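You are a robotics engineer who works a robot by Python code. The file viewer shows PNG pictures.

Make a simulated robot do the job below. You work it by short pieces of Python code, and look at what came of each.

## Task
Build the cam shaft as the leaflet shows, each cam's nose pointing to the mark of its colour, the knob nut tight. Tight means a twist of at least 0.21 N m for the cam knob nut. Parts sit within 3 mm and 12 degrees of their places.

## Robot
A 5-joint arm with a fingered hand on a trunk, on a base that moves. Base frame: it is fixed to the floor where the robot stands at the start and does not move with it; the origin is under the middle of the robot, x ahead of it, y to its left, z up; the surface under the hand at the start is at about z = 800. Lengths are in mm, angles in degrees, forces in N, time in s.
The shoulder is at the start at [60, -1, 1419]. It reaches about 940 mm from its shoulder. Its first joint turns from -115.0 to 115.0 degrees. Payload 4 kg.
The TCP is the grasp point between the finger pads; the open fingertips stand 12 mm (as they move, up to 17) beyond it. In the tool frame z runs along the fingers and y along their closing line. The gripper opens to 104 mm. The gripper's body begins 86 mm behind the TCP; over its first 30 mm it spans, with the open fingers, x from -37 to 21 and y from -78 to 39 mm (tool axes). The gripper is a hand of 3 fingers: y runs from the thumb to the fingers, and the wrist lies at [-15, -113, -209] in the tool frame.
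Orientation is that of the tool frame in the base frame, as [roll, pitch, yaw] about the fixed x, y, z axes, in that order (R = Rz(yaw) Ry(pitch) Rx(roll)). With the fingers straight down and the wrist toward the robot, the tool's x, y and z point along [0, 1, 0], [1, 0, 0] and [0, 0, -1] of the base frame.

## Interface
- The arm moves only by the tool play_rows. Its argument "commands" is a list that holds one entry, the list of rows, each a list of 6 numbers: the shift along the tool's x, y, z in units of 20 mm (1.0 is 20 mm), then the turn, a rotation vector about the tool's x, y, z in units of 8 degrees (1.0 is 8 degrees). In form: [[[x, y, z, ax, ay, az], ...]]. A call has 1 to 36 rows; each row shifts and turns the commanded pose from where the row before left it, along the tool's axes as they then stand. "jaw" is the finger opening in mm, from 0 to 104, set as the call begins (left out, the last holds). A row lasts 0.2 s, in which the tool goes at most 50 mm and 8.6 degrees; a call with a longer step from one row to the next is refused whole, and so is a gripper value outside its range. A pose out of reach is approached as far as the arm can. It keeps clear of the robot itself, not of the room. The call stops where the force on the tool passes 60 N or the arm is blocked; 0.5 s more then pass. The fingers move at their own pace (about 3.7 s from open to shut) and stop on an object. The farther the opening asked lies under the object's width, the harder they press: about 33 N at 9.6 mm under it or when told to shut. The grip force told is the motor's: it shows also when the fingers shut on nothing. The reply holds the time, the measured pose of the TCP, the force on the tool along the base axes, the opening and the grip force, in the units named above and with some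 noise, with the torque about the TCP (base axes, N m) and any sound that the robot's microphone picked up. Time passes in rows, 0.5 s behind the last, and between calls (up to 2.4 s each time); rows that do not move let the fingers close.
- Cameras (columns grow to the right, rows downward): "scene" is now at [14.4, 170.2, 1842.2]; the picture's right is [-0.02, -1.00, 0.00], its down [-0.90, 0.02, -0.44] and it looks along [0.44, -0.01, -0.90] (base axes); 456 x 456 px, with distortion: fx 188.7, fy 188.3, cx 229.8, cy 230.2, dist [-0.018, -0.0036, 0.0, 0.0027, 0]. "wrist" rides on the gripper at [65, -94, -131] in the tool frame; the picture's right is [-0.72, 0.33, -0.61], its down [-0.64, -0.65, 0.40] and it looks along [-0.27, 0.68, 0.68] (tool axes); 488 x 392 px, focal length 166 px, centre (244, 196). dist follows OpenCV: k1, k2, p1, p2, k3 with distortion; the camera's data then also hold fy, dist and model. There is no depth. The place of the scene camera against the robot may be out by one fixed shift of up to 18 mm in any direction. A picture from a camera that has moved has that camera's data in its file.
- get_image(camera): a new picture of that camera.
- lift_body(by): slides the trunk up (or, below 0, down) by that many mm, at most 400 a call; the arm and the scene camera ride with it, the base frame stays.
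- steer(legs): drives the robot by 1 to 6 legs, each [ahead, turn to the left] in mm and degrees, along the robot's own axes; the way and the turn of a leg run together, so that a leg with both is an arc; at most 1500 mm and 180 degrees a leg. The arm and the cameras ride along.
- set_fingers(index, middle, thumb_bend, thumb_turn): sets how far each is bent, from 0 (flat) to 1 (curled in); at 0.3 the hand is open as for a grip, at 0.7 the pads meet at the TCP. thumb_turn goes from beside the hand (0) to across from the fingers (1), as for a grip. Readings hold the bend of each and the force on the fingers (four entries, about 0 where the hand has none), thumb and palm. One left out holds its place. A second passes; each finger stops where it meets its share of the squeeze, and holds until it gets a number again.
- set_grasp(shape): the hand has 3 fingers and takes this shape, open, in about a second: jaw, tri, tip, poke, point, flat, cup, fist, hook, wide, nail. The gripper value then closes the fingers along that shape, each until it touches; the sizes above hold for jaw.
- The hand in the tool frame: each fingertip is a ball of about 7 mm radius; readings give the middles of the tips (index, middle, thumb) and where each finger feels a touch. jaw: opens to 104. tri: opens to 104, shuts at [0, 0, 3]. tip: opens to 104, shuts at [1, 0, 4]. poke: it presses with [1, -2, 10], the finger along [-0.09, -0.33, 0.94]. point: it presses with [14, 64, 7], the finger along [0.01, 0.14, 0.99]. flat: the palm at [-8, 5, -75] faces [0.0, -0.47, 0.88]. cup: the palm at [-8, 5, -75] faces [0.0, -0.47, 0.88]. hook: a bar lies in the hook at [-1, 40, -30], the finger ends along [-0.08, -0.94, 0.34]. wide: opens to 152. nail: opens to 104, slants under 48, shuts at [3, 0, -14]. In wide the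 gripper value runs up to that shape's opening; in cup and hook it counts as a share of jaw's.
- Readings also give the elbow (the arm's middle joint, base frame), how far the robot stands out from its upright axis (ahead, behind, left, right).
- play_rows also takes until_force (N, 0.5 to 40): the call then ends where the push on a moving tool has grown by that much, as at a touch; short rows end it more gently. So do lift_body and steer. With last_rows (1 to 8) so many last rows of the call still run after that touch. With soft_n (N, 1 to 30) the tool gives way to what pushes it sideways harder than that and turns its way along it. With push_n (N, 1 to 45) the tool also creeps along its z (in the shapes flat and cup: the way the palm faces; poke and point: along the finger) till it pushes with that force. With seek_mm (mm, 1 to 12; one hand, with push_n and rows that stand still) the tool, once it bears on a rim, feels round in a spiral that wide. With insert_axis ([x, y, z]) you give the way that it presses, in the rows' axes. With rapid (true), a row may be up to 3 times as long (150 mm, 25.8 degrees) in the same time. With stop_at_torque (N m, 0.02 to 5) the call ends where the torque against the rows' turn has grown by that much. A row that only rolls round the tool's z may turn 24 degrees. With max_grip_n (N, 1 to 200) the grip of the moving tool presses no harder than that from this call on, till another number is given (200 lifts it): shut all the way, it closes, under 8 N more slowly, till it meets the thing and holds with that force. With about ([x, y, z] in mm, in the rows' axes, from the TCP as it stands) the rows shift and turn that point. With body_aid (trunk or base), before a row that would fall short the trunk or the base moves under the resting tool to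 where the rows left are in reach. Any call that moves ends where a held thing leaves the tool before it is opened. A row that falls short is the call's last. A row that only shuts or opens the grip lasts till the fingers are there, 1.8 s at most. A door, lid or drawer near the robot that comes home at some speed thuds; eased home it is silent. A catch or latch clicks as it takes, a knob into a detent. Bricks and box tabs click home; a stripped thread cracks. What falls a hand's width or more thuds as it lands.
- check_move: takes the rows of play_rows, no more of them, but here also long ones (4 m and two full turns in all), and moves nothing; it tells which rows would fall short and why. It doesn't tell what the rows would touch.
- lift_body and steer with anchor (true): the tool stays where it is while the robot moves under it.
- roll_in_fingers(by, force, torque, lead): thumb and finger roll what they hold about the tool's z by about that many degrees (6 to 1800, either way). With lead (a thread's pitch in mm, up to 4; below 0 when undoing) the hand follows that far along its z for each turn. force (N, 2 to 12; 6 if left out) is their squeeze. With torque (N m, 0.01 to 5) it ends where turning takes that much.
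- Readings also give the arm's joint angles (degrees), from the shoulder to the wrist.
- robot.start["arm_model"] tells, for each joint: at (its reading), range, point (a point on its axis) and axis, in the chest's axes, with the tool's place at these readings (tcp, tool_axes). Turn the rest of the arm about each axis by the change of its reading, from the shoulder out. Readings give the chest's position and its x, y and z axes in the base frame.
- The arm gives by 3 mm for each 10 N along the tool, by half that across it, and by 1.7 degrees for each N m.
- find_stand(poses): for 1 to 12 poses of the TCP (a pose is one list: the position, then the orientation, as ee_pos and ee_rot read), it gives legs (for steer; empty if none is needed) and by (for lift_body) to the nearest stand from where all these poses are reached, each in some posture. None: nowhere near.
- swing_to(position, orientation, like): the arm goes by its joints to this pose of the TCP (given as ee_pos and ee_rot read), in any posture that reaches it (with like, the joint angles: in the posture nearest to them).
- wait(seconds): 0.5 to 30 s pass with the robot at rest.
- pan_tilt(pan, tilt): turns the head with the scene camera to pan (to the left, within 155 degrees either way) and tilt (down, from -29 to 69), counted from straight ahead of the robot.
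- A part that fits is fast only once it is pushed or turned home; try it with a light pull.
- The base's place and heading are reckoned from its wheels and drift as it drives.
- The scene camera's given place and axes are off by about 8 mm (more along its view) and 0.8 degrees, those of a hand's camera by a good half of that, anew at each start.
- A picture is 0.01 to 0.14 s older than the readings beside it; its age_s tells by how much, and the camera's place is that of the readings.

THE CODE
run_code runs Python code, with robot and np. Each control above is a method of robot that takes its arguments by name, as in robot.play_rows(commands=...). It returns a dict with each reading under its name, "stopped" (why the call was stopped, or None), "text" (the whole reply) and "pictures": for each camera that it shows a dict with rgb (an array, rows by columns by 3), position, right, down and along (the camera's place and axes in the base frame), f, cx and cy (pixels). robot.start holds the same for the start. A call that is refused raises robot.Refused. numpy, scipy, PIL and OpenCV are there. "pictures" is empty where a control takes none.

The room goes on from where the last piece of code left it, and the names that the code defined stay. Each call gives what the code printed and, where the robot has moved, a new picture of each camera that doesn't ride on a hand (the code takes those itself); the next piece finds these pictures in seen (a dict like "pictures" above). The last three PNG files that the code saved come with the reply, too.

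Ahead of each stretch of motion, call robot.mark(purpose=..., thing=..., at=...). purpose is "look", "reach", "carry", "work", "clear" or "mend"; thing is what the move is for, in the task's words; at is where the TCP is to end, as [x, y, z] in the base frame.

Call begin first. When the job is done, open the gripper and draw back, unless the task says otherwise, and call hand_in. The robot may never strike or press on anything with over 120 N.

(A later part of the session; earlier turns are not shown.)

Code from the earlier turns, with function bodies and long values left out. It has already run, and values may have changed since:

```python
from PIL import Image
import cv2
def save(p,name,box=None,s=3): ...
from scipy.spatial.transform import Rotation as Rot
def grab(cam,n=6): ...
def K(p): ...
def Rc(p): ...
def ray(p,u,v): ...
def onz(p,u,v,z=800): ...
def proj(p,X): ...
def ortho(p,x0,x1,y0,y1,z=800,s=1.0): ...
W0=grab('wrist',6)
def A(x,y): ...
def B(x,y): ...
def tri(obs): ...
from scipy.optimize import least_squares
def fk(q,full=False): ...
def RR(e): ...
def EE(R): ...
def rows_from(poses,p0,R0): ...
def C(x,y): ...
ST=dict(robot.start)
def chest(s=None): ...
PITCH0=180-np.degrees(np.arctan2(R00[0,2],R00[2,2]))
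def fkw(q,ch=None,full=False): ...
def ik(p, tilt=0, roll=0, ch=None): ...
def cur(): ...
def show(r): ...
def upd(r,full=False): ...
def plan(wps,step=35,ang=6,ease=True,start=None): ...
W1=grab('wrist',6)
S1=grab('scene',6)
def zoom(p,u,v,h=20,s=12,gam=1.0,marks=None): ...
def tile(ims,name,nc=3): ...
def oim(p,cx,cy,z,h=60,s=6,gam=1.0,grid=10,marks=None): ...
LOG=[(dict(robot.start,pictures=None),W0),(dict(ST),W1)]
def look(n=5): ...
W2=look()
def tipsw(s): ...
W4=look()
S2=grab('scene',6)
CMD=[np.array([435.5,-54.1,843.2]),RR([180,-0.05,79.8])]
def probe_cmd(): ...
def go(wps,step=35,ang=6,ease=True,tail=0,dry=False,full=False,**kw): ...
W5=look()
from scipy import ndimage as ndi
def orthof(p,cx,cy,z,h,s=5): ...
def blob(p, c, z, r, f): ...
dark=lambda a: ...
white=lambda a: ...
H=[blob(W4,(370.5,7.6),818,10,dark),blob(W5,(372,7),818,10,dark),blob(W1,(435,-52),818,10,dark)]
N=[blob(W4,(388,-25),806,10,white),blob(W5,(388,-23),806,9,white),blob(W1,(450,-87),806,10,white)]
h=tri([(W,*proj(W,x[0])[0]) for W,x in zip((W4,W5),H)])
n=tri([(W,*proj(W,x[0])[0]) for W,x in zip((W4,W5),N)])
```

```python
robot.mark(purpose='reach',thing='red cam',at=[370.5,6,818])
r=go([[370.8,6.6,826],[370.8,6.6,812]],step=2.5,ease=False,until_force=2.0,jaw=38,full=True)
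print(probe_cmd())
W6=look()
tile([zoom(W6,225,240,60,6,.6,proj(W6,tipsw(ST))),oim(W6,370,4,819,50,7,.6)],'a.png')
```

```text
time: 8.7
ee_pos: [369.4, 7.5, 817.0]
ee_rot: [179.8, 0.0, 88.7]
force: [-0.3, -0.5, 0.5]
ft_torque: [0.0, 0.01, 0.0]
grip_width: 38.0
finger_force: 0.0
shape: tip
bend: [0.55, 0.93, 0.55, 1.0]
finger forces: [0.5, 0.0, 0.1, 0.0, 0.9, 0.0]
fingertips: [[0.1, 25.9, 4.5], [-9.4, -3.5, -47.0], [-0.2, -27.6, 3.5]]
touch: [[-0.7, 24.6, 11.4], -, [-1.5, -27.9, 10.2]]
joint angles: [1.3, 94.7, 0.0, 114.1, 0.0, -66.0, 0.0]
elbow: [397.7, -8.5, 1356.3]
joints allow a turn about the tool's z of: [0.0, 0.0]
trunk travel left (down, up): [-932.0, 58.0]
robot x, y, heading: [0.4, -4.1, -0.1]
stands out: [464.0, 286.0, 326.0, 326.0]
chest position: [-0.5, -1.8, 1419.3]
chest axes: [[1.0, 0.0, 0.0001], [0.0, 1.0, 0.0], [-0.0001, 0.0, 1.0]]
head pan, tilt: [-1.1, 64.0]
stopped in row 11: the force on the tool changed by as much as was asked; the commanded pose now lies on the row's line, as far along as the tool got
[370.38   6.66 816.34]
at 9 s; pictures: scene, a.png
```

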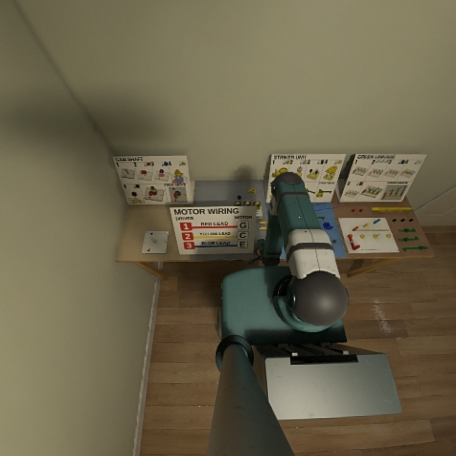

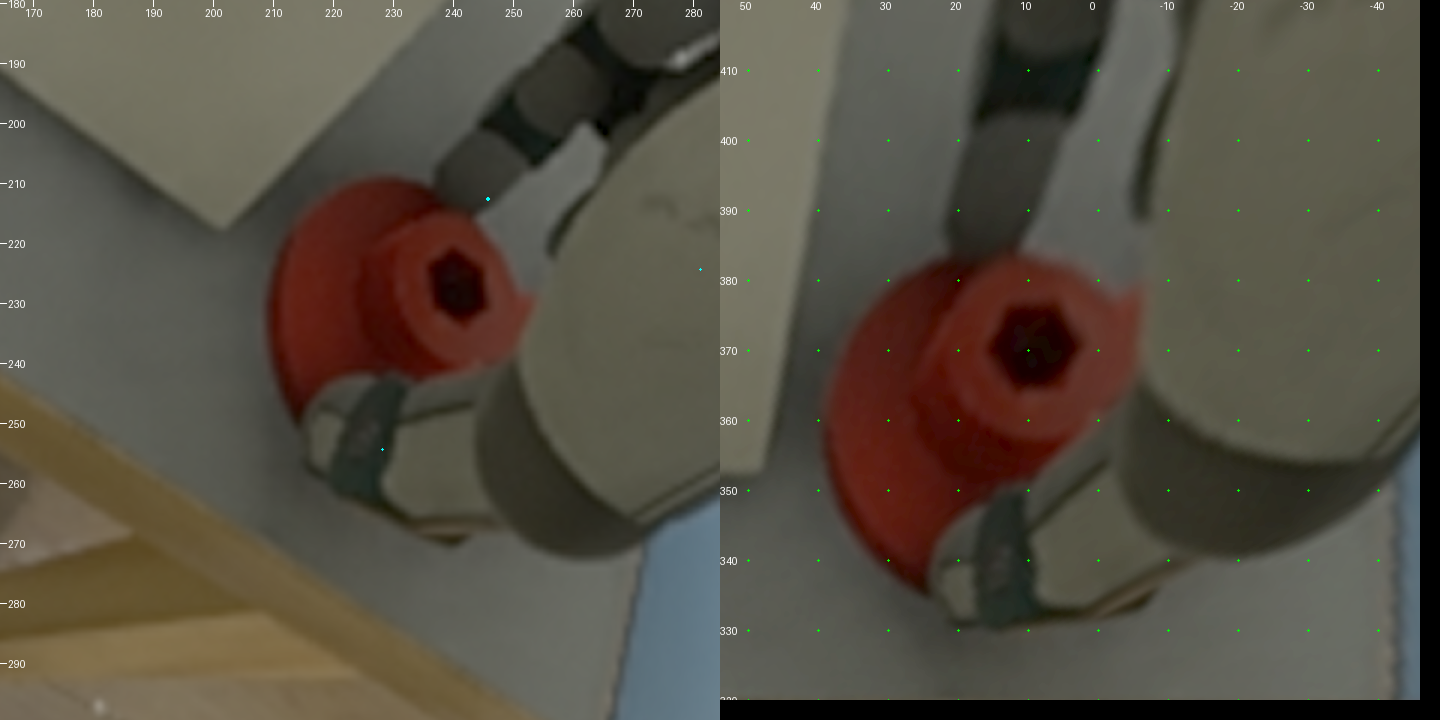

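```python
def resync():
    p=probe_cmd()+np.array([.6,0,-.35]); CMD[:]=[p,ik(p,*TR)[1]]; return p
TR=[0,0]
print(resync())
def show(r):
    print('t',r['time'],'stop',r['stopped'],'pos',r['ee_pos'],'rot',r['ee_rot'],'F',r['force'],'T',r['ft_torque'],'w',r['grip_width'],'ff',r['finger_force'],r['finger forces'])
    print('   q',r['joint angles'],'tips',r['fingertips'],'touch',r.get('touch'),'bend',r['bend'])
    known=('time','ee_pos','ee_rot','force','ft_torque','grip_width','finger_force','shape','bend','finger forces','fingertips','touch','joint angles','elbow','joints allow','trunk travel','robot x','stands out','chest','head pan')
    for l in r['text'].split('\n'):
        if not l.startswith(known): print('   >>',l)
def go(wps,step=35,ang=6,ease=True,tail=0,head=0,dry=False,full=False,**kw):
    c=np.r_[CMD[0],TR]
    _,out=plan(wps,step,ang,ease,start=c)
    rows=[[0.]*6]*head+rows_from([(o[0],o[1]) for o in out],*CMD)+[[0.]*6]*tail
    t=robot.check_move(commands=[rows[:36]])['text']
    if dry or not t.startswith('every row'):
        print(len(rows),t)
        if not dry: raise RuntimeError('not run')
        return out
    r=upd(robot.play_rows(commands=[rows],**kw),full)
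    CMD[:]=[out[-1][0].copy(),out[-1][1]];TR[:]=(list(wps[-1])+[0,0])[3:5]
    if r['stopped'] or 'push_n' in kw or 'soft_n' in kw: resync()
    return r
r=go([CMD[0]+[0,0,1.2]],ease=False,tail=5,jaw=0,max_grip_n=8)
W7=look()
tile([zoom(W7,225,240,60,6,.6,proj(W7,tipsw(ST))),oim(W7,370,4,819,50,7,.6)],'a.png')
print(blob(W7,(371,9),819,10,dark),W7['position'])
```

```text
[370.98   6.66 815.99]
t 10.4 stop None pos [369.5, 6.2, 818.1] rot [179.8, 0.0, 88.7] F [-0.7, 0.4, 2.2] T [0.01, -0.02, -0.02] w 24.6 ff 7.8 [5.9, 0.0, 0.0, 0.1, 6.0, 0.0]
   q [1.3, 94.6, 0.0, 114.4, 0.0, -66.1, 0.1] tips [[0.4, 14.8, 3.6], [-9.1, -3.1, -57.0], [-0.1, -19.3, 2.3]] touch [[0.7, 10.9, 3.0], None, [1.0, -13.9, 1.8]] bend [0.64, 0.99, 0.6, 1.0]
   >> mean force: [-0.12, 0.07, 0.75]
(array([367.43,   8.6 , 819.  ]), np.float64(116.6), np.float64(-24.244776201587793)) [277.8  74.4 949.3]
at 10 s; pictures: scene, a.png
```

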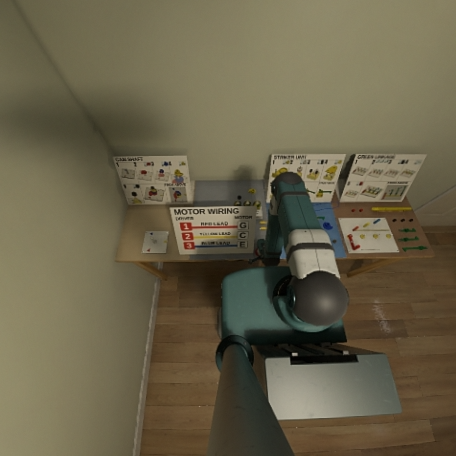

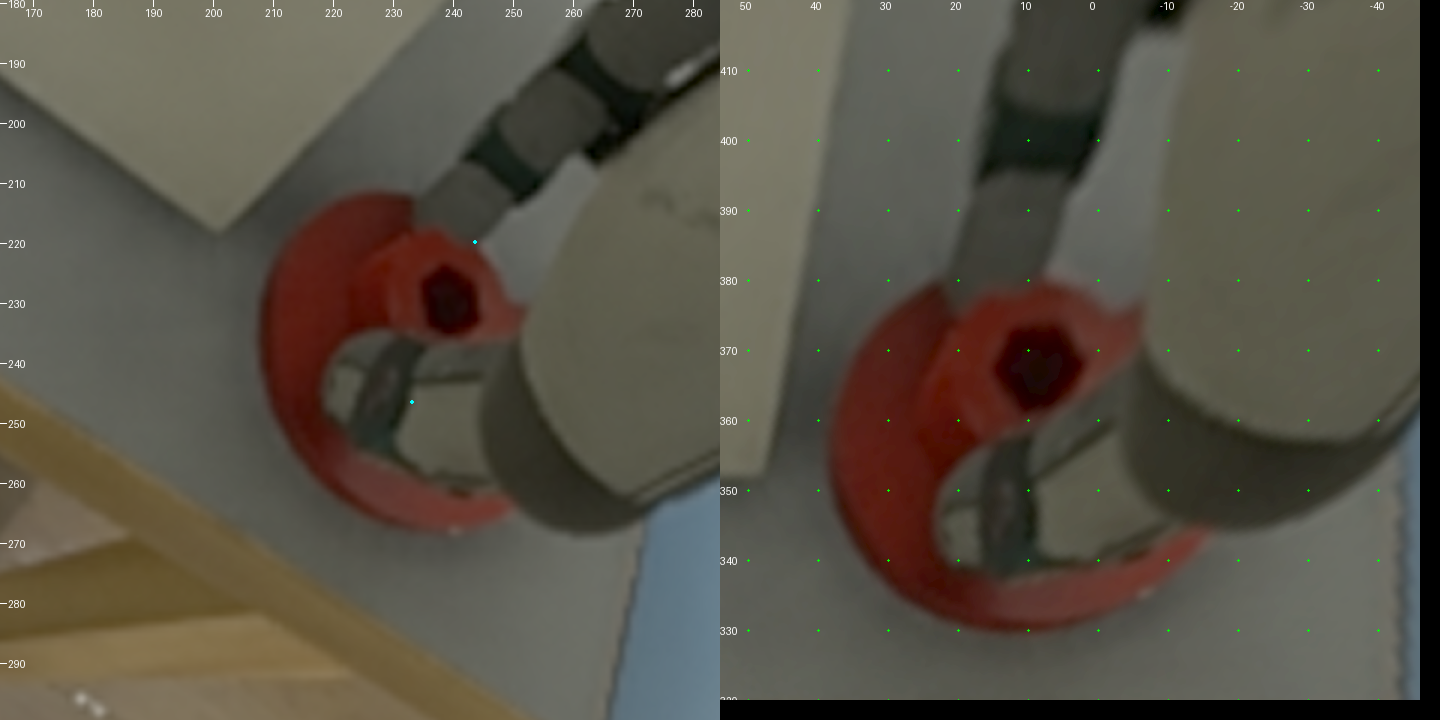

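```python
robot.mark(purpose='carry',thing='red cam',at=[388,-24,817])
r=go([[372,4,821],[386,-21,821],[388,-24,816.8]],step=14,ease=True)
W8=look()
def campose(p,c,zt,rn=36.5,dz=12.5,off=3.7,guess=None):
    h,a,hx=blob(p,c,zt,9.5,dark)
    out=dict(c=h,af=np.sqrt(a/.866),hex=hx+30)
    Rt=RR(p['st']['ee_rot']);out['tool']=Rt.T@(h-p['position'])+[65,-94.4,-131.5]
    if guess is not None:
        g=np.radians(guess);n,an,_=blob(p,h[:2]+rn*np.array([np.cos(g),np.sin(g)]),zt-dz,10,white)
        out['nose']=np.degrees(np.arctan2(n[1]-h[1],n[0]-h[0]))+off;out['rn']=np.linalg.norm((n-h)[:2]);out['an']=an
    return {k:np.round(v,1).tolist() for k,v in out.items()}
print(campose(W8,(386,-22),819))
robot.mark(purpose='work',thing='red cam',at=[388,-24,817])
r=upd(robot.roll_in_fingers(by=-45,force=4))
W9=look()
tile([oim(W8,388,-24,819,55,6,.6),oim(W9,388,-24,819,55,6,.6)],'a.png')
print(campose(W9,(386,-22),819))
```

```text
t 11.7 stop None pos [387.7, -22.5, 818.2] rot [180.0, 0.2, 83.8] F [0.2, 0.9, 2.5] T [-0.02, -0.02, 0.01] w 23.4 ff 7.7 [7.2, 0.0, 0.0, 0.1, 6.3, 0.1]
   q [6.4, 93.4, 0.0, 112.6, 0.0, -63.0, -0.1] tips [[0.4, 14.8, 3.6], [-9.5, -2.9, -57.1], [0.8, -18.8, 2.3]] touch [[2.2, 12.2, 5.0], None, [1.2, -13.9, 1.6]] bend [0.64, 1.0, 0.6, 1.0]
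{'c': [385.2, -20.9, 819.0], 'af': 11.7, 'hex': 0.1, 'tool': [1.6, -3.4, -1.0]}
t 18.6 stop None pos [386.7, -22.7, 816.8] rot [180.0, 0.2, 83.7] F [-0.1, -0.2, 0.4] T [0.01, 0.03, 0.03] w 32.1 ff 0.1 [0.4, 0.0, 0.1, 0.0, 0.1, 0.0]
   q [6.4, 93.5, 0.0, 112.5, 0.0, -63.0, -0.2] tips [[0.6, 19.8, 2.7], [-8.9, -3.6, -51.3], [-1.0, -22.8, 1.9]] touch [[-3.5, 19.9, 11.1], None, None] bend [0.6, 0.95, 0.57, 1.0]
   >> fingers rolled: -45.0
   >> strokes: 3
{'c': [395.4, -15.7, 819.0], 'af': 14.0, 'hex': 48.1, 'tool': [7.9, 7.0, -3.0]}
at 19 s; pictures: scene, a.png
```

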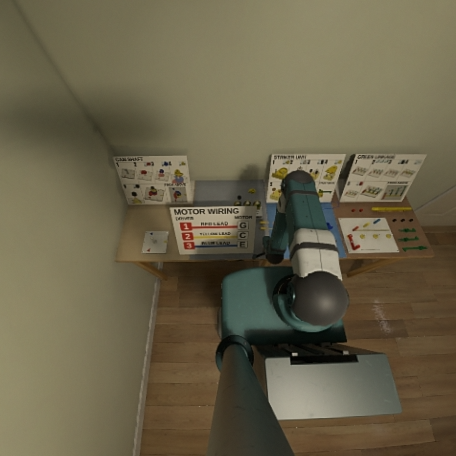

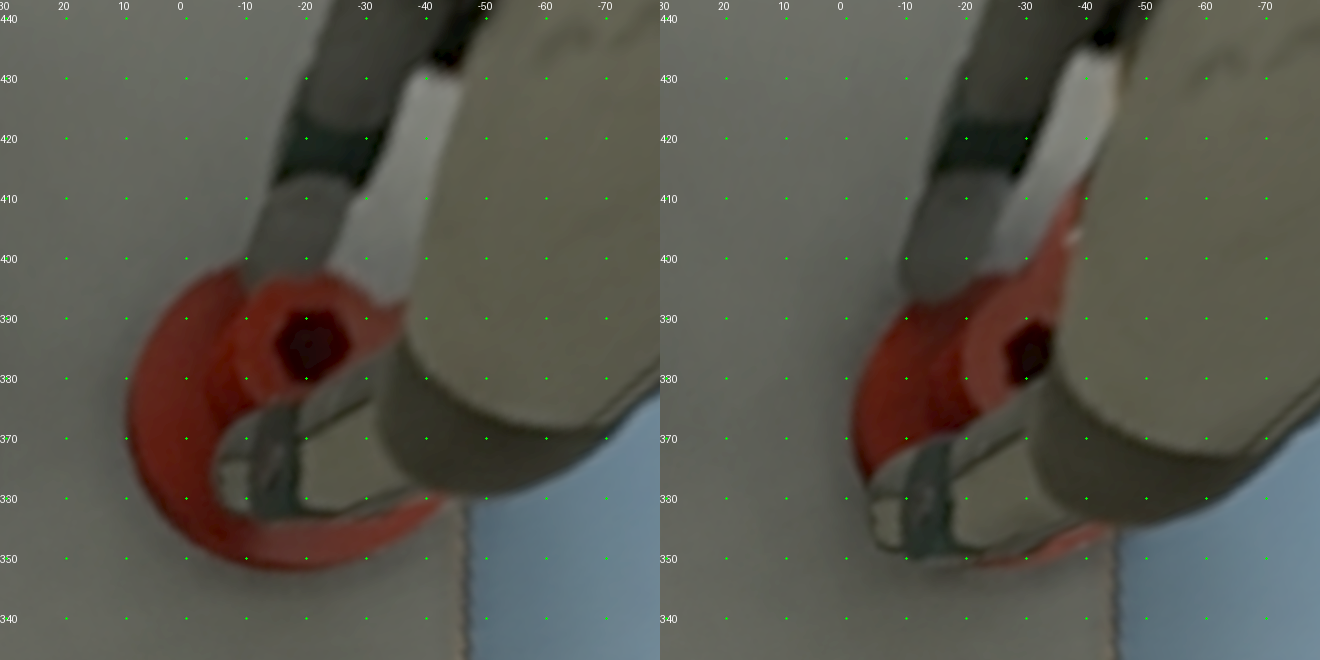

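```python
CT=np.array([0.3,-2.2,3.0])
def wp(P,psi=0,ct=CT,dt=0,dr=0):
    el0=PITCH0-90; ca=np.cos(np.radians(el0)); sa=np.sin(np.radians(el0))
    tilt=el0-np.degrees(np.arccos(ca/np.cos(np.radians(psi))))+dt; roll=-np.degrees(np.arcsin(np.sin(np.radians(psi))/sa))+dr
    p=np.array(P,float)
    for i in range(3): p=np.array(P,float)-ik(p,tilt,roll)[1]@ct
    return np.r_[p,tilt,roll]
def haz(R): return np.degrees(np.arctan2(R[1,1],R[0,1]))
P=[383.5,-32.8,815.5]
for psi in (-38,-19,0,19,38):
    w=wp(P,psi);q,R,e=ik(w[:3],w[3],w[4]);print(psi,w,q,R[:,1],haz(R),'cam',w[:3]+R@[65,-94,-131],'wrist',w[:3]+R@[-15,-113,-209])
robot.mark(purpose='reach',thing='red cam',at=list(map(float,wp(P,-38)[:3])))
P0=CMD[0]+CMD[1]@CT
r=go([wp((P0+P)/2+[0,0,2],-4),wp(np.add(P,[0,0,1.5]),-12),wp(np.add(P,[0,0,1]),-25),wp(P,-38)],step=6,ang=7,jaw=40)
W10=look()
tile([zoom(W10,225,240,60,6,.6),oim(W10,388,-30,819,55,6,.6)],'a.png')
print(campose(W10,P,819))
```

```text
-38 [383.35 -35.78 817.75  12.79  50.42] [ 12.47 105.4    0.   108.49   0.   -83.66  50.42] [ 0.64 -0.77  0.  ] -50.45986864413919 cam [304.57  21.08 961.91] wrist [207.2  -34.66 977.88]
-19 [384.88 -34.82 818.32   2.53  24.05] [ 10.72  96.21   0.   112.48   0.   -68.21  24.05] [ 0.87 -0.5   0.  ] -29.715362303682372 cam [317.51  36.78 961.7 ] wrist [ 252.68  -38.48 1016.27]
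0 [385.64 -33.41 818.5    0.     0.  ] [  8.16  93.32   0.   112.88   0.   -63.19   0.  ] [ 0.99 -0.14  0.  ] -8.157955173388128 cam [301.81  44.27 949.5 ] wrist [ 271.65  -32.23 1027.5 ]
19 [385.52 -31.8  818.48   2.53 -24.05] [  5.13  94.25   0.   112.94   0.   -66.7  -24.05] [ 0.97  0.24 -0.  ] 13.863867929651445 cam [271.07  39.61 928.13] wrist [ 266.29  -20.31 1024.21]
38 [384.38 -30.27 818.1   12.79 -50.42] [  1.9  101.36   0.   110.91   0.   -82.04 -50.42] [ 0.81  0.59 -0.  ] 36.093904255523995 cam [232.05  19.12 885.76] wrist [227.75  -7.24 995.9 ]
t 21.2 stop None pos [382.2, -36.4, 818.6] rot [179.9, -36.2, 39.6] F [-0.6, 0.0, 2.9] T [-0.08, -0.05, 0.0] w 39.0 ff 0.1 [3.1, 0.0, 0.0, 0.1, 0.0, 0.0]
   q [12.5, 105.5, 0.0, 108.5, 0.0, -83.9, 50.4] tips [[1.0, 26.9, 4.5], [-9.2, -4.1, -47.1], [0.1, -28.2, 2.7]] touch [[-5.3, 29.1, 10.9], None, None] bend [0.54, 0.93, 0.55, 1.0]
{'c': [387.1, -37.5, 819.0], 'af': 12.0, 'hex': 38.9, 'tool': [1.9, 4.2, 0.7]}
at 21 s; pictures: scene, a.png
```

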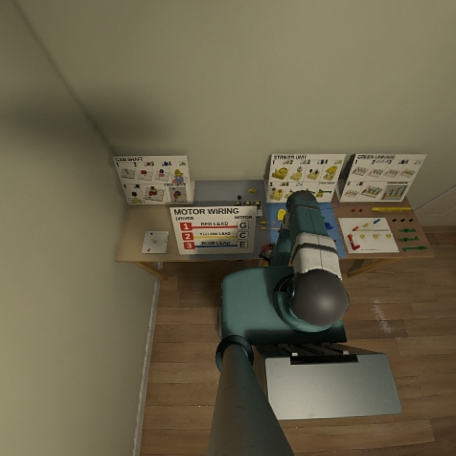

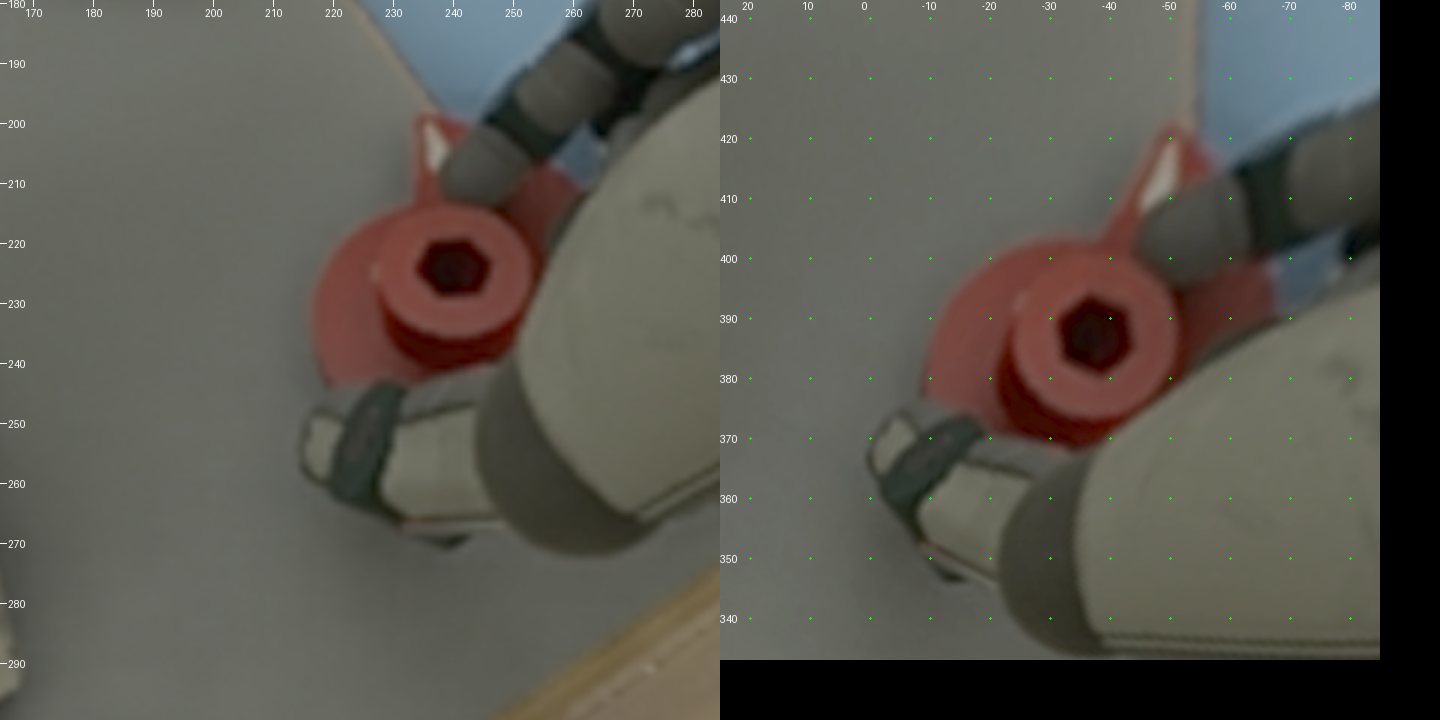

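```python
P=np.array([386,-35.2,816.0])
robot.mark(purpose='work',thing='red cam',at=list(map(float,wp(P,44)[:3])))
r=go([wp(P,-38)],ease=False,tail=4,jaw=0,max_grip_n=8)
W11=look();print(campose(W11,P,819))
if 20<ST['grip_width']<29:
    r=go([wp(P,a) for a in (-32,-24,-12,0)],ang=7)
    W12=look();print(campose(W12,P,819))
    tile([oim(W11,388,-30,819,55,6,.6),oim(W12,388,-30,819,55,6,.6)],'a.png')
```

```text
t 22.7 stop None pos [385.4, -38.2, 818.5] rot [179.8, -36.0, 39.4] F [-0.1, 0.1, 0.4] T [0.01, 0.02, 0.01] w 20.3 ff 0.1 [0.1, 0.0, 0.0, 0.0, 0.0, 0.0]
   q [12.9, 105.2, 0.0, 108.4, 0.0, -83.5, 50.1] tips [[0.5, 12.8, 3.3], [-9.3, -4.2, -51.8], [1.2, -14.0, 2.1]] touch None bend [0.67, 0.96, 0.63, 1.0]
   >> mean force: [0.02, -0.08, 0.39]
{'c': [389.3, -32.4, 819.0], 'af': 12.2, 'hex': 33.2, 'tool': [4.9, -1.1, 2.9]}
t 24.2 stop stopped in row 3: the held thing left the tool; the commanded pose is now the measured one pos [385.8, -37.8, 818.6] rot [-179.9, -25.5, 47.9] F [-0.1, 0.5, 1.8] T [0.03, 0.01, -0.04] w 0.0 ff 7.8 [0.1, 0.0, 0.0, 0.0, 0.0, 0.0]
   q [12.3, 100.0, 0.0, 111.2, 0.0, -74.9, 38.4] tips [[1.5, 3.4, 3.9], [-9.3, -4.2, -51.8], [-0.3, -5.9, 2.4]] touch None bend [0.7, 0.96, 0.71, 1.0]
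   >> stopped in row 3: the held thing left the tool; the commanded pose is now the measured one
{'c': [388.2, -32.4, 819.0], 'af': 11.8, 'hex': 41.3, 'tool': [4.4, -1.1, 1.6]}
at 24 s; pictures: scene, a.png
```

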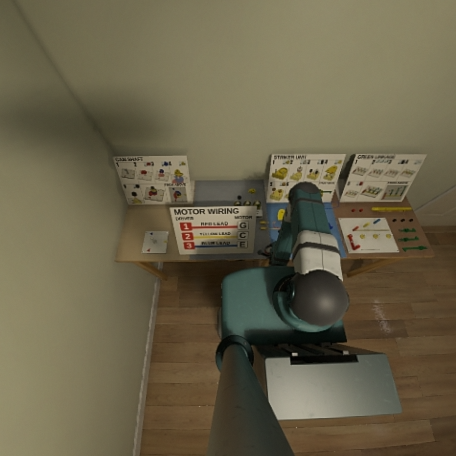

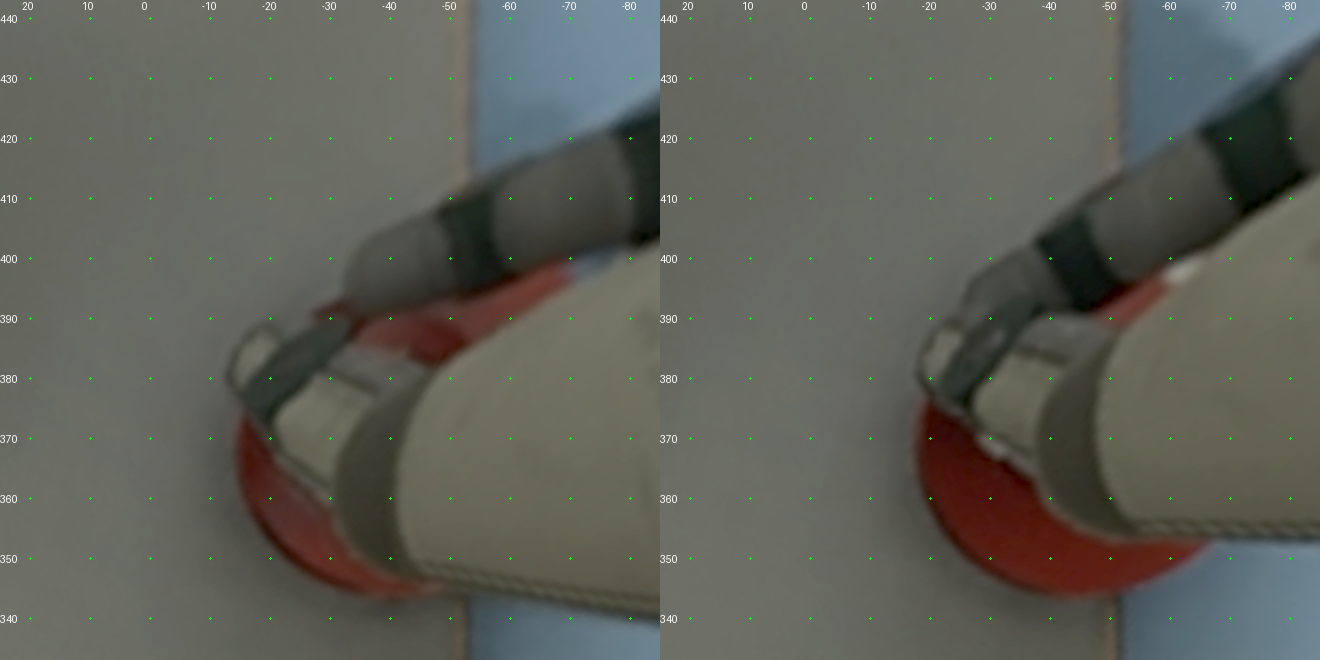

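```python
def patch(p,X,e1,e2,h,s):
    k=np.arange(-h,h+1e-6,1/s);A_,B_=np.meshgrid(k,k)
    Pn=(X+A_[...,None]*e1+B_[...,None]*e2).reshape(-1,3)
    uv=proj(p,Pn).reshape(len(k),len(k),2).astype(np.float32)
    uv[(((Pn-p['position'])@p['along'])<20).reshape(len(k),len(k))]=-100
    return cv2.remap(p['rgbf'].astype(np.float32),uv[...,0],uv[...,1],cv2.INTER_CUBIC),uv
HM=np.zeros((392,488),np.uint8)
cv2.fillPoly(HM,[np.array([[487,180],[455,185],[435,166],[300,146],[255,165],[232,195],[225,235],[192,280],[195,305],[245,297],[330,248],[404,326],[408,391],[487,391]])],1)
def valid(uv): 
    return uv.min()>2 and uv[...,0].max()<485 and uv[...,1].max()<389 and not HM[uv[...,1].astype(int),uv[...,0].astype(int)].any()
ex,ey,ez=np.eye(3); es=np.array([.5,0,.866]); el=np.array([.375,0,.927])
V=[W0,W1,W2,W4,W5,W6,W7,W8,W9,W10,W11,W12]
def onplane(p,u,v,X0,n):
    w=ray(p,u,v);o=p['position'];return o+w*((X0-o)@n)/(w@n)
F=[(np.array([325.5,-61.,800]),ex,ey,12,1),(np.array([360,45.5,803.]),ex,ey,10,1),(np.array([554,45.5,804.]),ex,ey,14,1),(np.array([520,-10,805.]),ex,ey,14,1),(np.array([561,-10,805.]),ex,ey,14,1)]
for ref in (0,1,4,9):
    g=cv2.cvtColor(V[ref]['rgb'],cv2.COLOR_RGB2GRAY)
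    for u,v in cv2.goodFeaturesToTrack(g,300,.02,16,mask=1-HM,blockSize=7)[:,0]:
        X=onplane(V[ref],u,v,np.array([360,46,802.]),np.cross(es,ey))
        if 55<X[1]<400 and 820<X[2]<1060: F.append((X,es,ey,11,ref));continue
        X=onplane(V[ref],u,v,np.array([712,-66,802.]),np.cross(el,ey))
        if ref in(1,9) and -480<X[1]<-70 and 815<X[2]<1055: F.append((X,el,ey,24,ref))
def match(V,F):
    OBS=[]
    for j,(X,e1,e2,h,ref) in enumerate(F):
        s=20/h
        T,uv=patch(V[ref],X,e1,e2,h,s)
        if not valid(uv): continue
        o=[]
        for i,p in enumerate(V):
            if not valid(patch(p,X,e1,e2,h*1.1,s/4)[1]): continue
            I,uv=patch(p,X,e1,e2,h*1.6,s)
            m=cv2.matchTemplate(I,T,cv2.TM_CCOEFF_NORMED);a,b=np.unravel_index(m.argmax(),m.shape)
            if m.max()<.9 or min(a,b)<1 or max(a,b)>m.shape[0]-2: continue
            g=np.array([m[a,b+1]-m[a,b-1],m[a+1,b]-m[a-1,b]])/2
            xy=(m[a+1,b+1]+m[a-1,b-1]-m[a+1,b-1]-m[a-1,b+1])/4
            Hs=np.array([[m[a,b+1]+m[a,b-1]-2*m[a,b],xy],[xy,m[a+1,b]+m[a-1,b]-2*m[a,b]]])
            ev=np.linalg.eigvalsh(-Hs)
            if ev[0]<.15*ev[1]: continue
            d=(np.array([b,a])-np.linalg.solve(Hs,g)-(m.shape[0]-1)/2)/s
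            o.append((i,j,*proj(p,X+d[0]*e1+d[1]*e2)[0]))
        if len(o)>=4: OBS+=o
    return np.array(OBS)
OBS=match(V,F);print(len(F),len(OBS),np.bincount(OBS[:,0].astype(int)))
RCT=Rot.from_matrix(np.array([RR(s['ee_rot']).T@Rc(p) for s,p in LOG])).mean().as_matrix()
PCT=np.array([RR(s['ee_rot']).T@(p['position']-s['ee_pos']) for s,p in LOG]);print(PCT.mean(0),PCT.std(0));PCT=PCT.mean(0)
def BA(V,F,OBS,fitf=False):
    js=np.unique(OBS[:,1]).astype(int);jm={j:k for k,j in enumerate(js)}
    ii=OBS[:,0].astype(int);jj=np.array([jm[int(j)] for j in OBS[:,1]]);n=len(V)
    R0=np.array([Rot.from_matrix(Rc(p)).as_matrix() for p in V]);C0=np.array([p['position'] for p in V])
    def res(x):
        t,rv=x[:3],x[3:6];f=166+x[6];dv=x[8:8+6*n].reshape(n,6);X=x[8+6*n:].reshape(-1,3)
        Rw=Rot.from_rotvec(dv[:,3:],degrees=True).as_matrix()@R0
        Cw=C0+dv[:,:3]+Rw@(RCT.T@t);Rw=Rw@Rot.from_rotvec(rv,degrees=True).as_matrix()
        c=np.einsum('nji,nj->ni',Rw[ii],X[jj]-Cw[ii]);xy=c[:,:2]/c[:,2:]
        uv=f*xy*(1+x[7]*.01*(xy**2).sum(1,keepdims=True))+[243.5,195.5]
        e=(uv-OBS[:,2:]).ravel()/.25;e=np.sign(e)*np.sqrt(2*4*(np.sqrt(1+e**2/4)-1))
        return np.r_[e,t/4,rv/.5,x[6]/(3 if fitf else .01),x[7]/(2 if fitf else .001),(dv/[.5,.5,.5,.08,.08,.08]).ravel(),(X-X0).ravel()/50]
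    X0=np.array([F[j][0] for j in js])
    s=least_squares(res,np.r_[np.zeros(8+6*n),X0.ravel()],max_nfev=30)
    sd=np.sqrt(np.diag(np.linalg.inv(s.jac.T@s.jac)))
    print('mount',s.x[:8],'sd',sd[:8],'rms',np.sqrt((s.fun[:2*len(OBS)]**2).mean())*.25)
    return s.x,js
for ff in (True,False):
    xb,js=BA(V,F,OBS,ff);print(js[:5],xb[8+6*len(V):].reshape(-1,3)[:5])
print(xb[8:8+6*len(V)].reshape(-1,6))
save(W10,'a.png',None,2)
tile([zoom(W11,235,230,40,8,.6,proj(W11,tipsw(W11['st']))),zoom(W12,235,230,40,8,.6,proj(W12,tipsw(W12['st'])))],'b.png')
```

```text
153 414 [19 40 40 33 44 46 45 44 43 22 19 19]
[  65.31  -94.16 -131.32] [0.68 0.93 0.48]
mount [-4.07  3.69  2.65 -0.07  0.3  -0.18 -1.24 -0.13] sd [0.56 0.92 1.1  0.09 0.07 0.2  0.72 0.13] rms 0.046729529737710405
[ 1 35 37 42 45] [[361.7   38.96 807.83]
 [396.57 108.81 865.68]
 [387.21 115.07 849.14]
 [430.8   91.18 924.84]
 [387.41 134.21 848.98]]
mount [-3.69  3.06  1.88 -0.1   0.29 -0.15 -0.   -0.  ] sd [0.52 0.84 1.01 0.09 0.07 0.2  0.01 0.  ] rms 0.04729786149382137
[ 1 35 37 42 45] [[361.78  39.   808.06]
 [396.44 108.76 866.1 ]
 [387.15 115.03 849.54]
 [430.41  91.1  925.19]
 [387.4  134.17 849.34]]
[[ 0.07 -0.03  0.2  -0.03 -0.03  0.02]
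 [ 0.22  0.43 -0.49  0.03  0.03  0.04]
 [ 0.21  0.37 -0.54  0.04  0.03  0.03]
 [-0.25 -0.8   0.31 -0.02  0.01  0.02]
 [-0.92  0.69  0.52 -0.02  0.   -0.07]
 [-0.23 -0.38  0.22 -0.03 -0.01 -0.  ]
 [ 0.41 -0.19 -0.24 -0.02 -0.04 -0.03]
 [-0.25  0.41 -0.14  0.06  0.02 -0.08]
 [ 0.56 -0.26  0.76 -0.01 -0.05  0.01]
 [ 0.69  0.58  0.05  0.07  0.04  0.01]
 [-0.37 -0.35 -0.2  -0.04 -0.02  0.03]
 [-0.15 -0.42 -0.44 -0.04 -0.02  0.03]]
at 24 s; pictures: a.png, b.png
```

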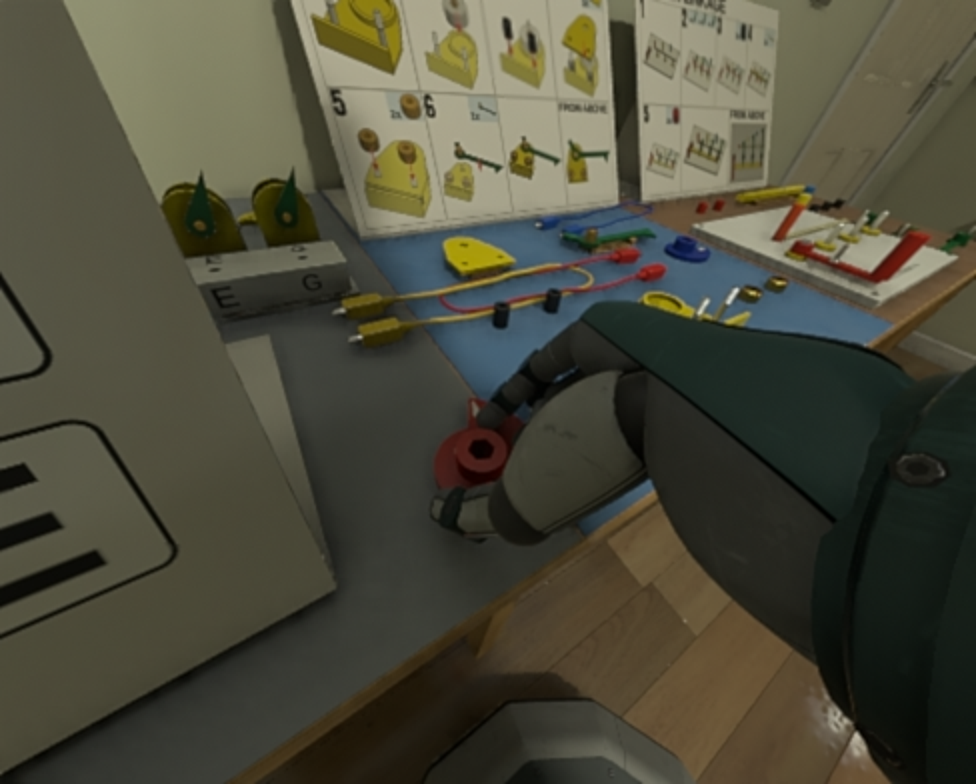

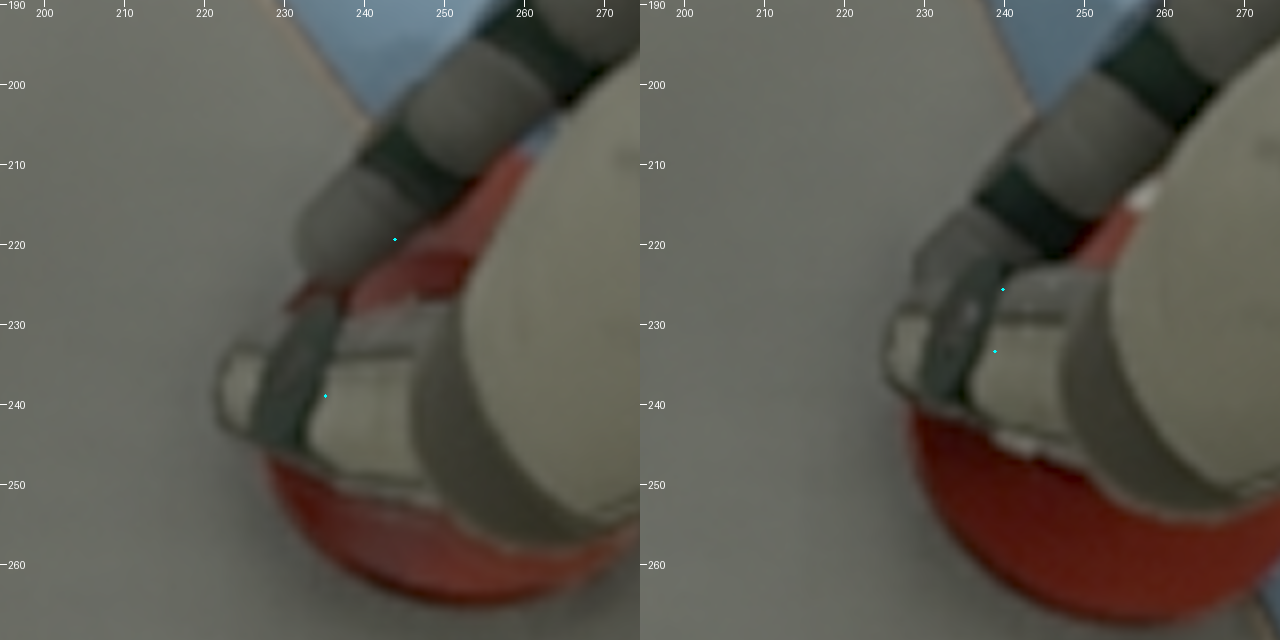

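```python
MT=xb[:6].copy()
def fix(p,dv=np.zeros(6),mt=None):
    mt=MT if mt is None else mt
    q=dict(p);Rw=Rot.from_rotvec(dv[3:],degrees=True).as_matrix()@Rot.from_matrix(Rc(p)).as_matrix()
    q['Rt']=Rw@RCT.T;q['tcp']=p['position']+dv[:3]-q['Rt']@PCT
    q['position']=p['position']+dv[:3]+Rw@(RCT.T@mt[:3]);Rw=Rw@Rot.from_rotvec(mt[3:6],degrees=True).as_matrix()
    q['right'],q['down'],q['along']=Rw.T;q['cx'],q['cy']=243.5,195.5;q['raw']=p
    return q
DV=xb[8:8+6*len(V)].reshape(-1,6)
VF=[fix(p,d) for p,d in zip(V,DV)]
def px(p,c,z,r,f): return proj(p,blob(p,c,z,r,f)[0])[0]
notred=lambda a:-(a[...,0]-a[...,1])
hu=[px(W4,(370.5,8),818,10,notred),px(W5,(372,7),818,10,dark),px(W6,(371,9),819,10,dark)]
print('hub',tri([(VF[i],*u) for i,u in zip((3,4,5),hu)]))
print('mark',tri([(VF[3],*px(W4,(388,-25),806,10,white)),(VF[4],*px(W5,(388,-23),806,9,white))]))
for i,c in ((6,(367,8)),(7,(385,-21)),(9,(387,-37))):
    u=px(V[i],c,819,9.5,dark)
    for z in (818,821,824):
        X=onz(VF[i],*u,z);print(i,X,VF[i]['Rt'].T@(X-VF[i]['tcp']))
print(VF[5]['tcp'])
tile([oim(VF[i],345,-10,801,70,3.2,.6) for i in (1,3,4,8,9,11)],'a.png')
tile([zoom(VF[i],235,230,40,6,.6,proj(VF[i],VF[i]['tcp']+np.array(V[i]['st']['fingertips'])@VF[i]['Rt'].T)) for i in (4,9,10)],'b.png')
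```

```text
hub (array([372.  ,   3.87, 819.27]), [0.5461105914143632, 0.08993948660365704, 0.3611818381382587])
mark (array([389.69, -28.37, 807.24]), [0.24806969050673747, 0.18373273360582995])
6 [370.45   3.22 818.  ] [-3.49 -0.64  0.01]
6 [368.38   4.78 821.  ] [-1.98 -2.74 -2.99]
6 [366.3    6.34 824.  ] [-0.47 -4.85 -6.  ]
7 [386.85 -25.73 818.  ] [-3.21 -0.66  0.  ]
7 [384.92 -24.   821.  ] [-1.71 -2.76 -3.  ]
7 [383.   -22.27 824.  ] [-0.2  -4.86 -6.01]
9 [385.06 -39.98 818.  ] [-1.38  5.13 -0.6 ]
9 [383.34 -38.74 821.  ] [-0.04  3.08 -3.34]
9 [381.63 -37.49 824.  ] [ 1.3   1.04 -6.07]
[371.11   6.59 816.86]
at 24 s; pictures: a.png, b.png
```

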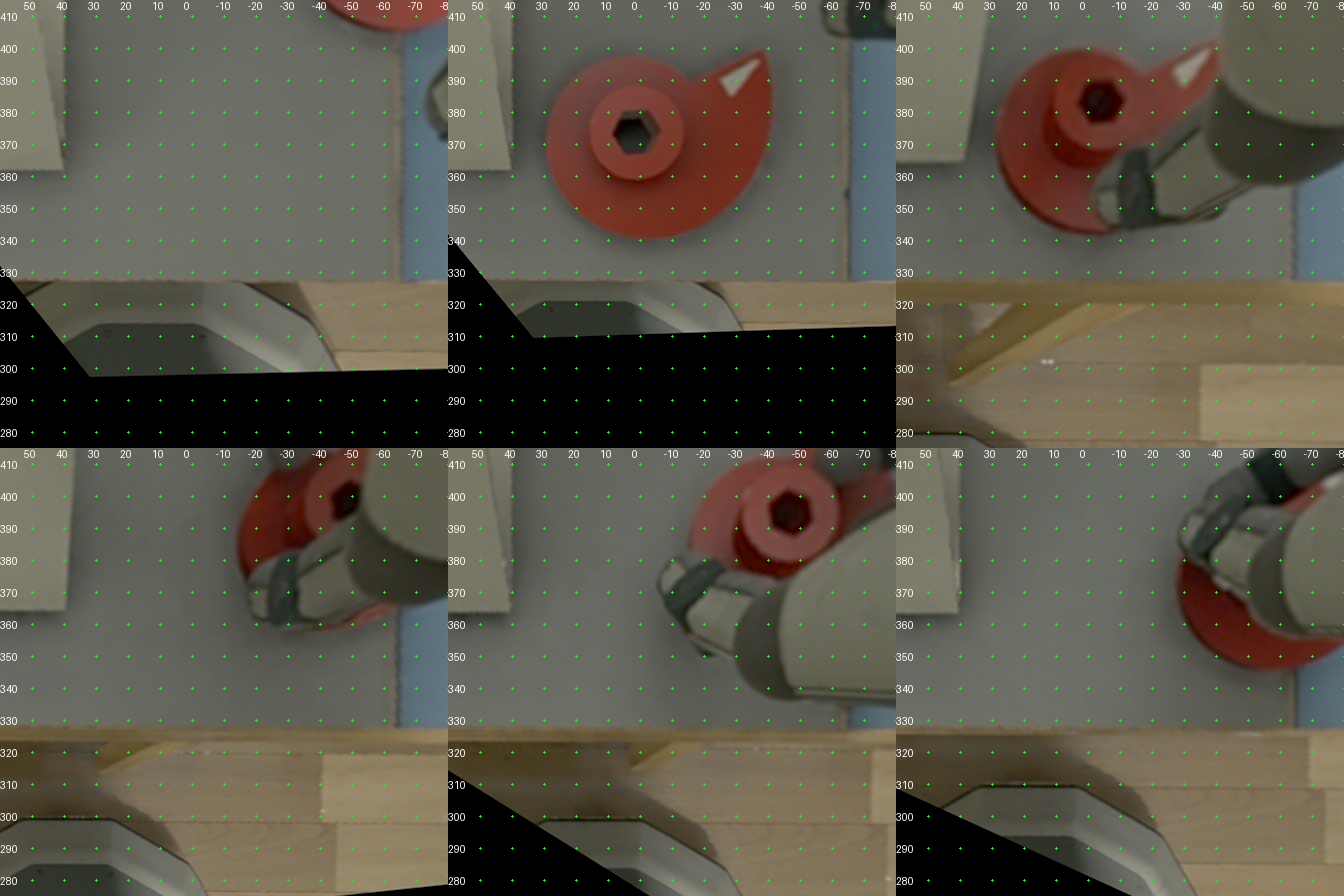

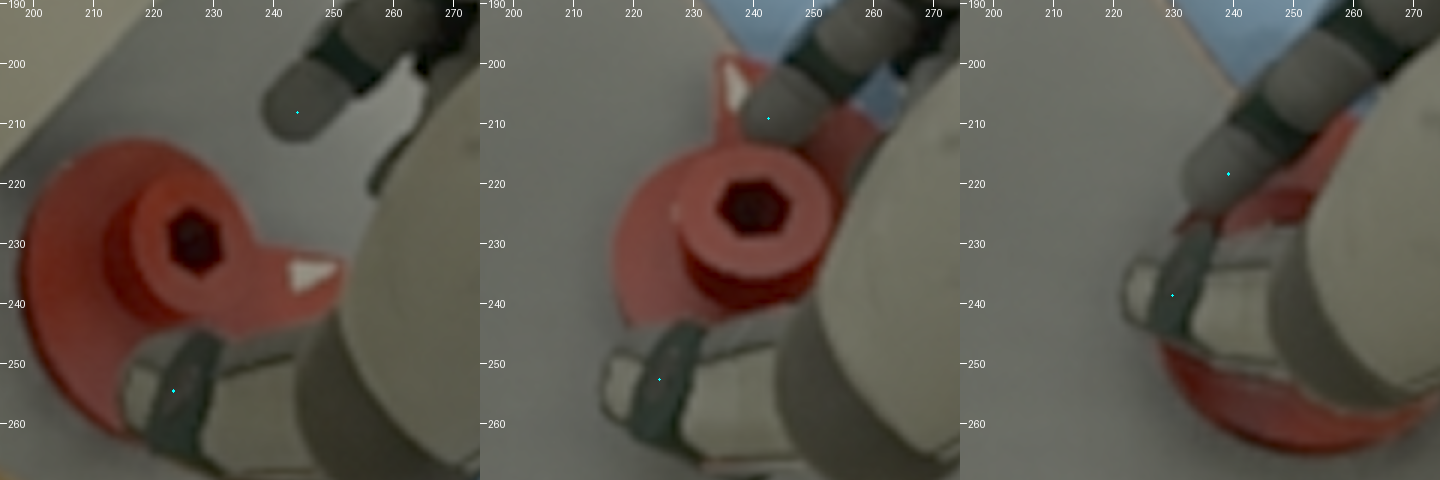

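```python
def look(n=5):
    p=grab('wrist',n);p['st']={k:v for k,v in ST.items() if k not in('pictures','arm_model')};p['cmd']=CMD[0].copy();LOG.append((p['st'],p))
    # fuse the picture's own pose with the last reading
    Rr=RR(ST['ee_rot']);Rp=Rot.from_matrix(Rc(p)).as_matrix()@RCT.T
    dr=Rot.from_matrix(Rr@Rp.T).as_rotvec(degrees=True)*.4;dp=(np.array(ST['ee_pos'])+Rr@PCT-p['position'])*.4
    return fix(p,np.r_[dp,dr])
def campose(p,c,zt,rn=36.8,dz=12.3,off=3.7,guess=None,rw=10):
    h,a,hx=blob(p,c,zt,9.5,dark)
    out=dict(c=h,af=np.sqrt(a/.866),hex=hx+30,tool=p['Rt'].T@(h-p['tcp']),haz=haz(p['Rt']),pinch=p['tcp']+p['Rt']@CT)
    if guess is not None:
        g=np.radians(guess-off);n,an,_=blob(p,h[:2]+rn*np.array([np.cos(g),np.sin(g)]),zt-dz,rw,white)
        out['nose']=np.degrees(np.arctan2(n[1]-h[1],n[0]-h[0]))+off;out['rn']=np.linalg.norm((n-h)[:2]);out['an']=an
    return {k:np.round(v,1).tolist() for k,v in out.items()}
c=cur();TR[:]=c[3:];resync();print(c,CMD[0],EE(CMD[1]),ST['ee_rot'])
CMD[1]=Rot.from_matrix([CMD[1],RR(ST['ee_rot'])]).mean().as_matrix()
P0=CMD[0]+CMD[1]@CT;P=np.array([376.5,-53.5,817.3])
robot.mark(purpose='mend',thing='red cam',at=list(map(float,wp(P,-30)[:3])))
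r=go([wp([P0[0],P0[1],817.5],-30),wp(P,-30)],step=5,head=4,jaw=40)
W13=look()
tile([zoom(W13,225,240,60,6,.6),oim(W13,376,-54,819.5,55,6,.6)],'a.png')
print(campose(W13,P,819.5))
```

```text
[385.8  -37.8  818.6    6.71  38.4 ] [386.65 -37.83 818.19] [-179.84  -25.42   48.02] [-179.9, -25.5, 47.9]
t 27.5 stop None pos [375.8, -55.7, 822.1] rot [179.9, -25.7, 44.3] F [0.2, -0.6, 0.5] T [0.01, 0.02, -0.01] w 40.1 ff 0.0 [0.0, 0.0, 0.0, 0.1, 0.0, 0.0]
   q [15.9, 100.4, 0.0, 112.2, 0.0, -76.7, 38.7] tips [[0.1, 27.6, 4.4], [-8.6, -3.7, -46.6], [0.4, -27.8, 2.8]] touch None bend [0.54, 0.93, 0.54, 1.0]
{'c': [374.3, -52.2, 819.5], 'af': 11.3, 'hex': 28.2, 'tool': [1.6, -3.8, 1.2], 'haz': -45.8, 'pinch': [375.1, -53.6, 817.3]}
at 28 s; pictures: scene, a.png
```

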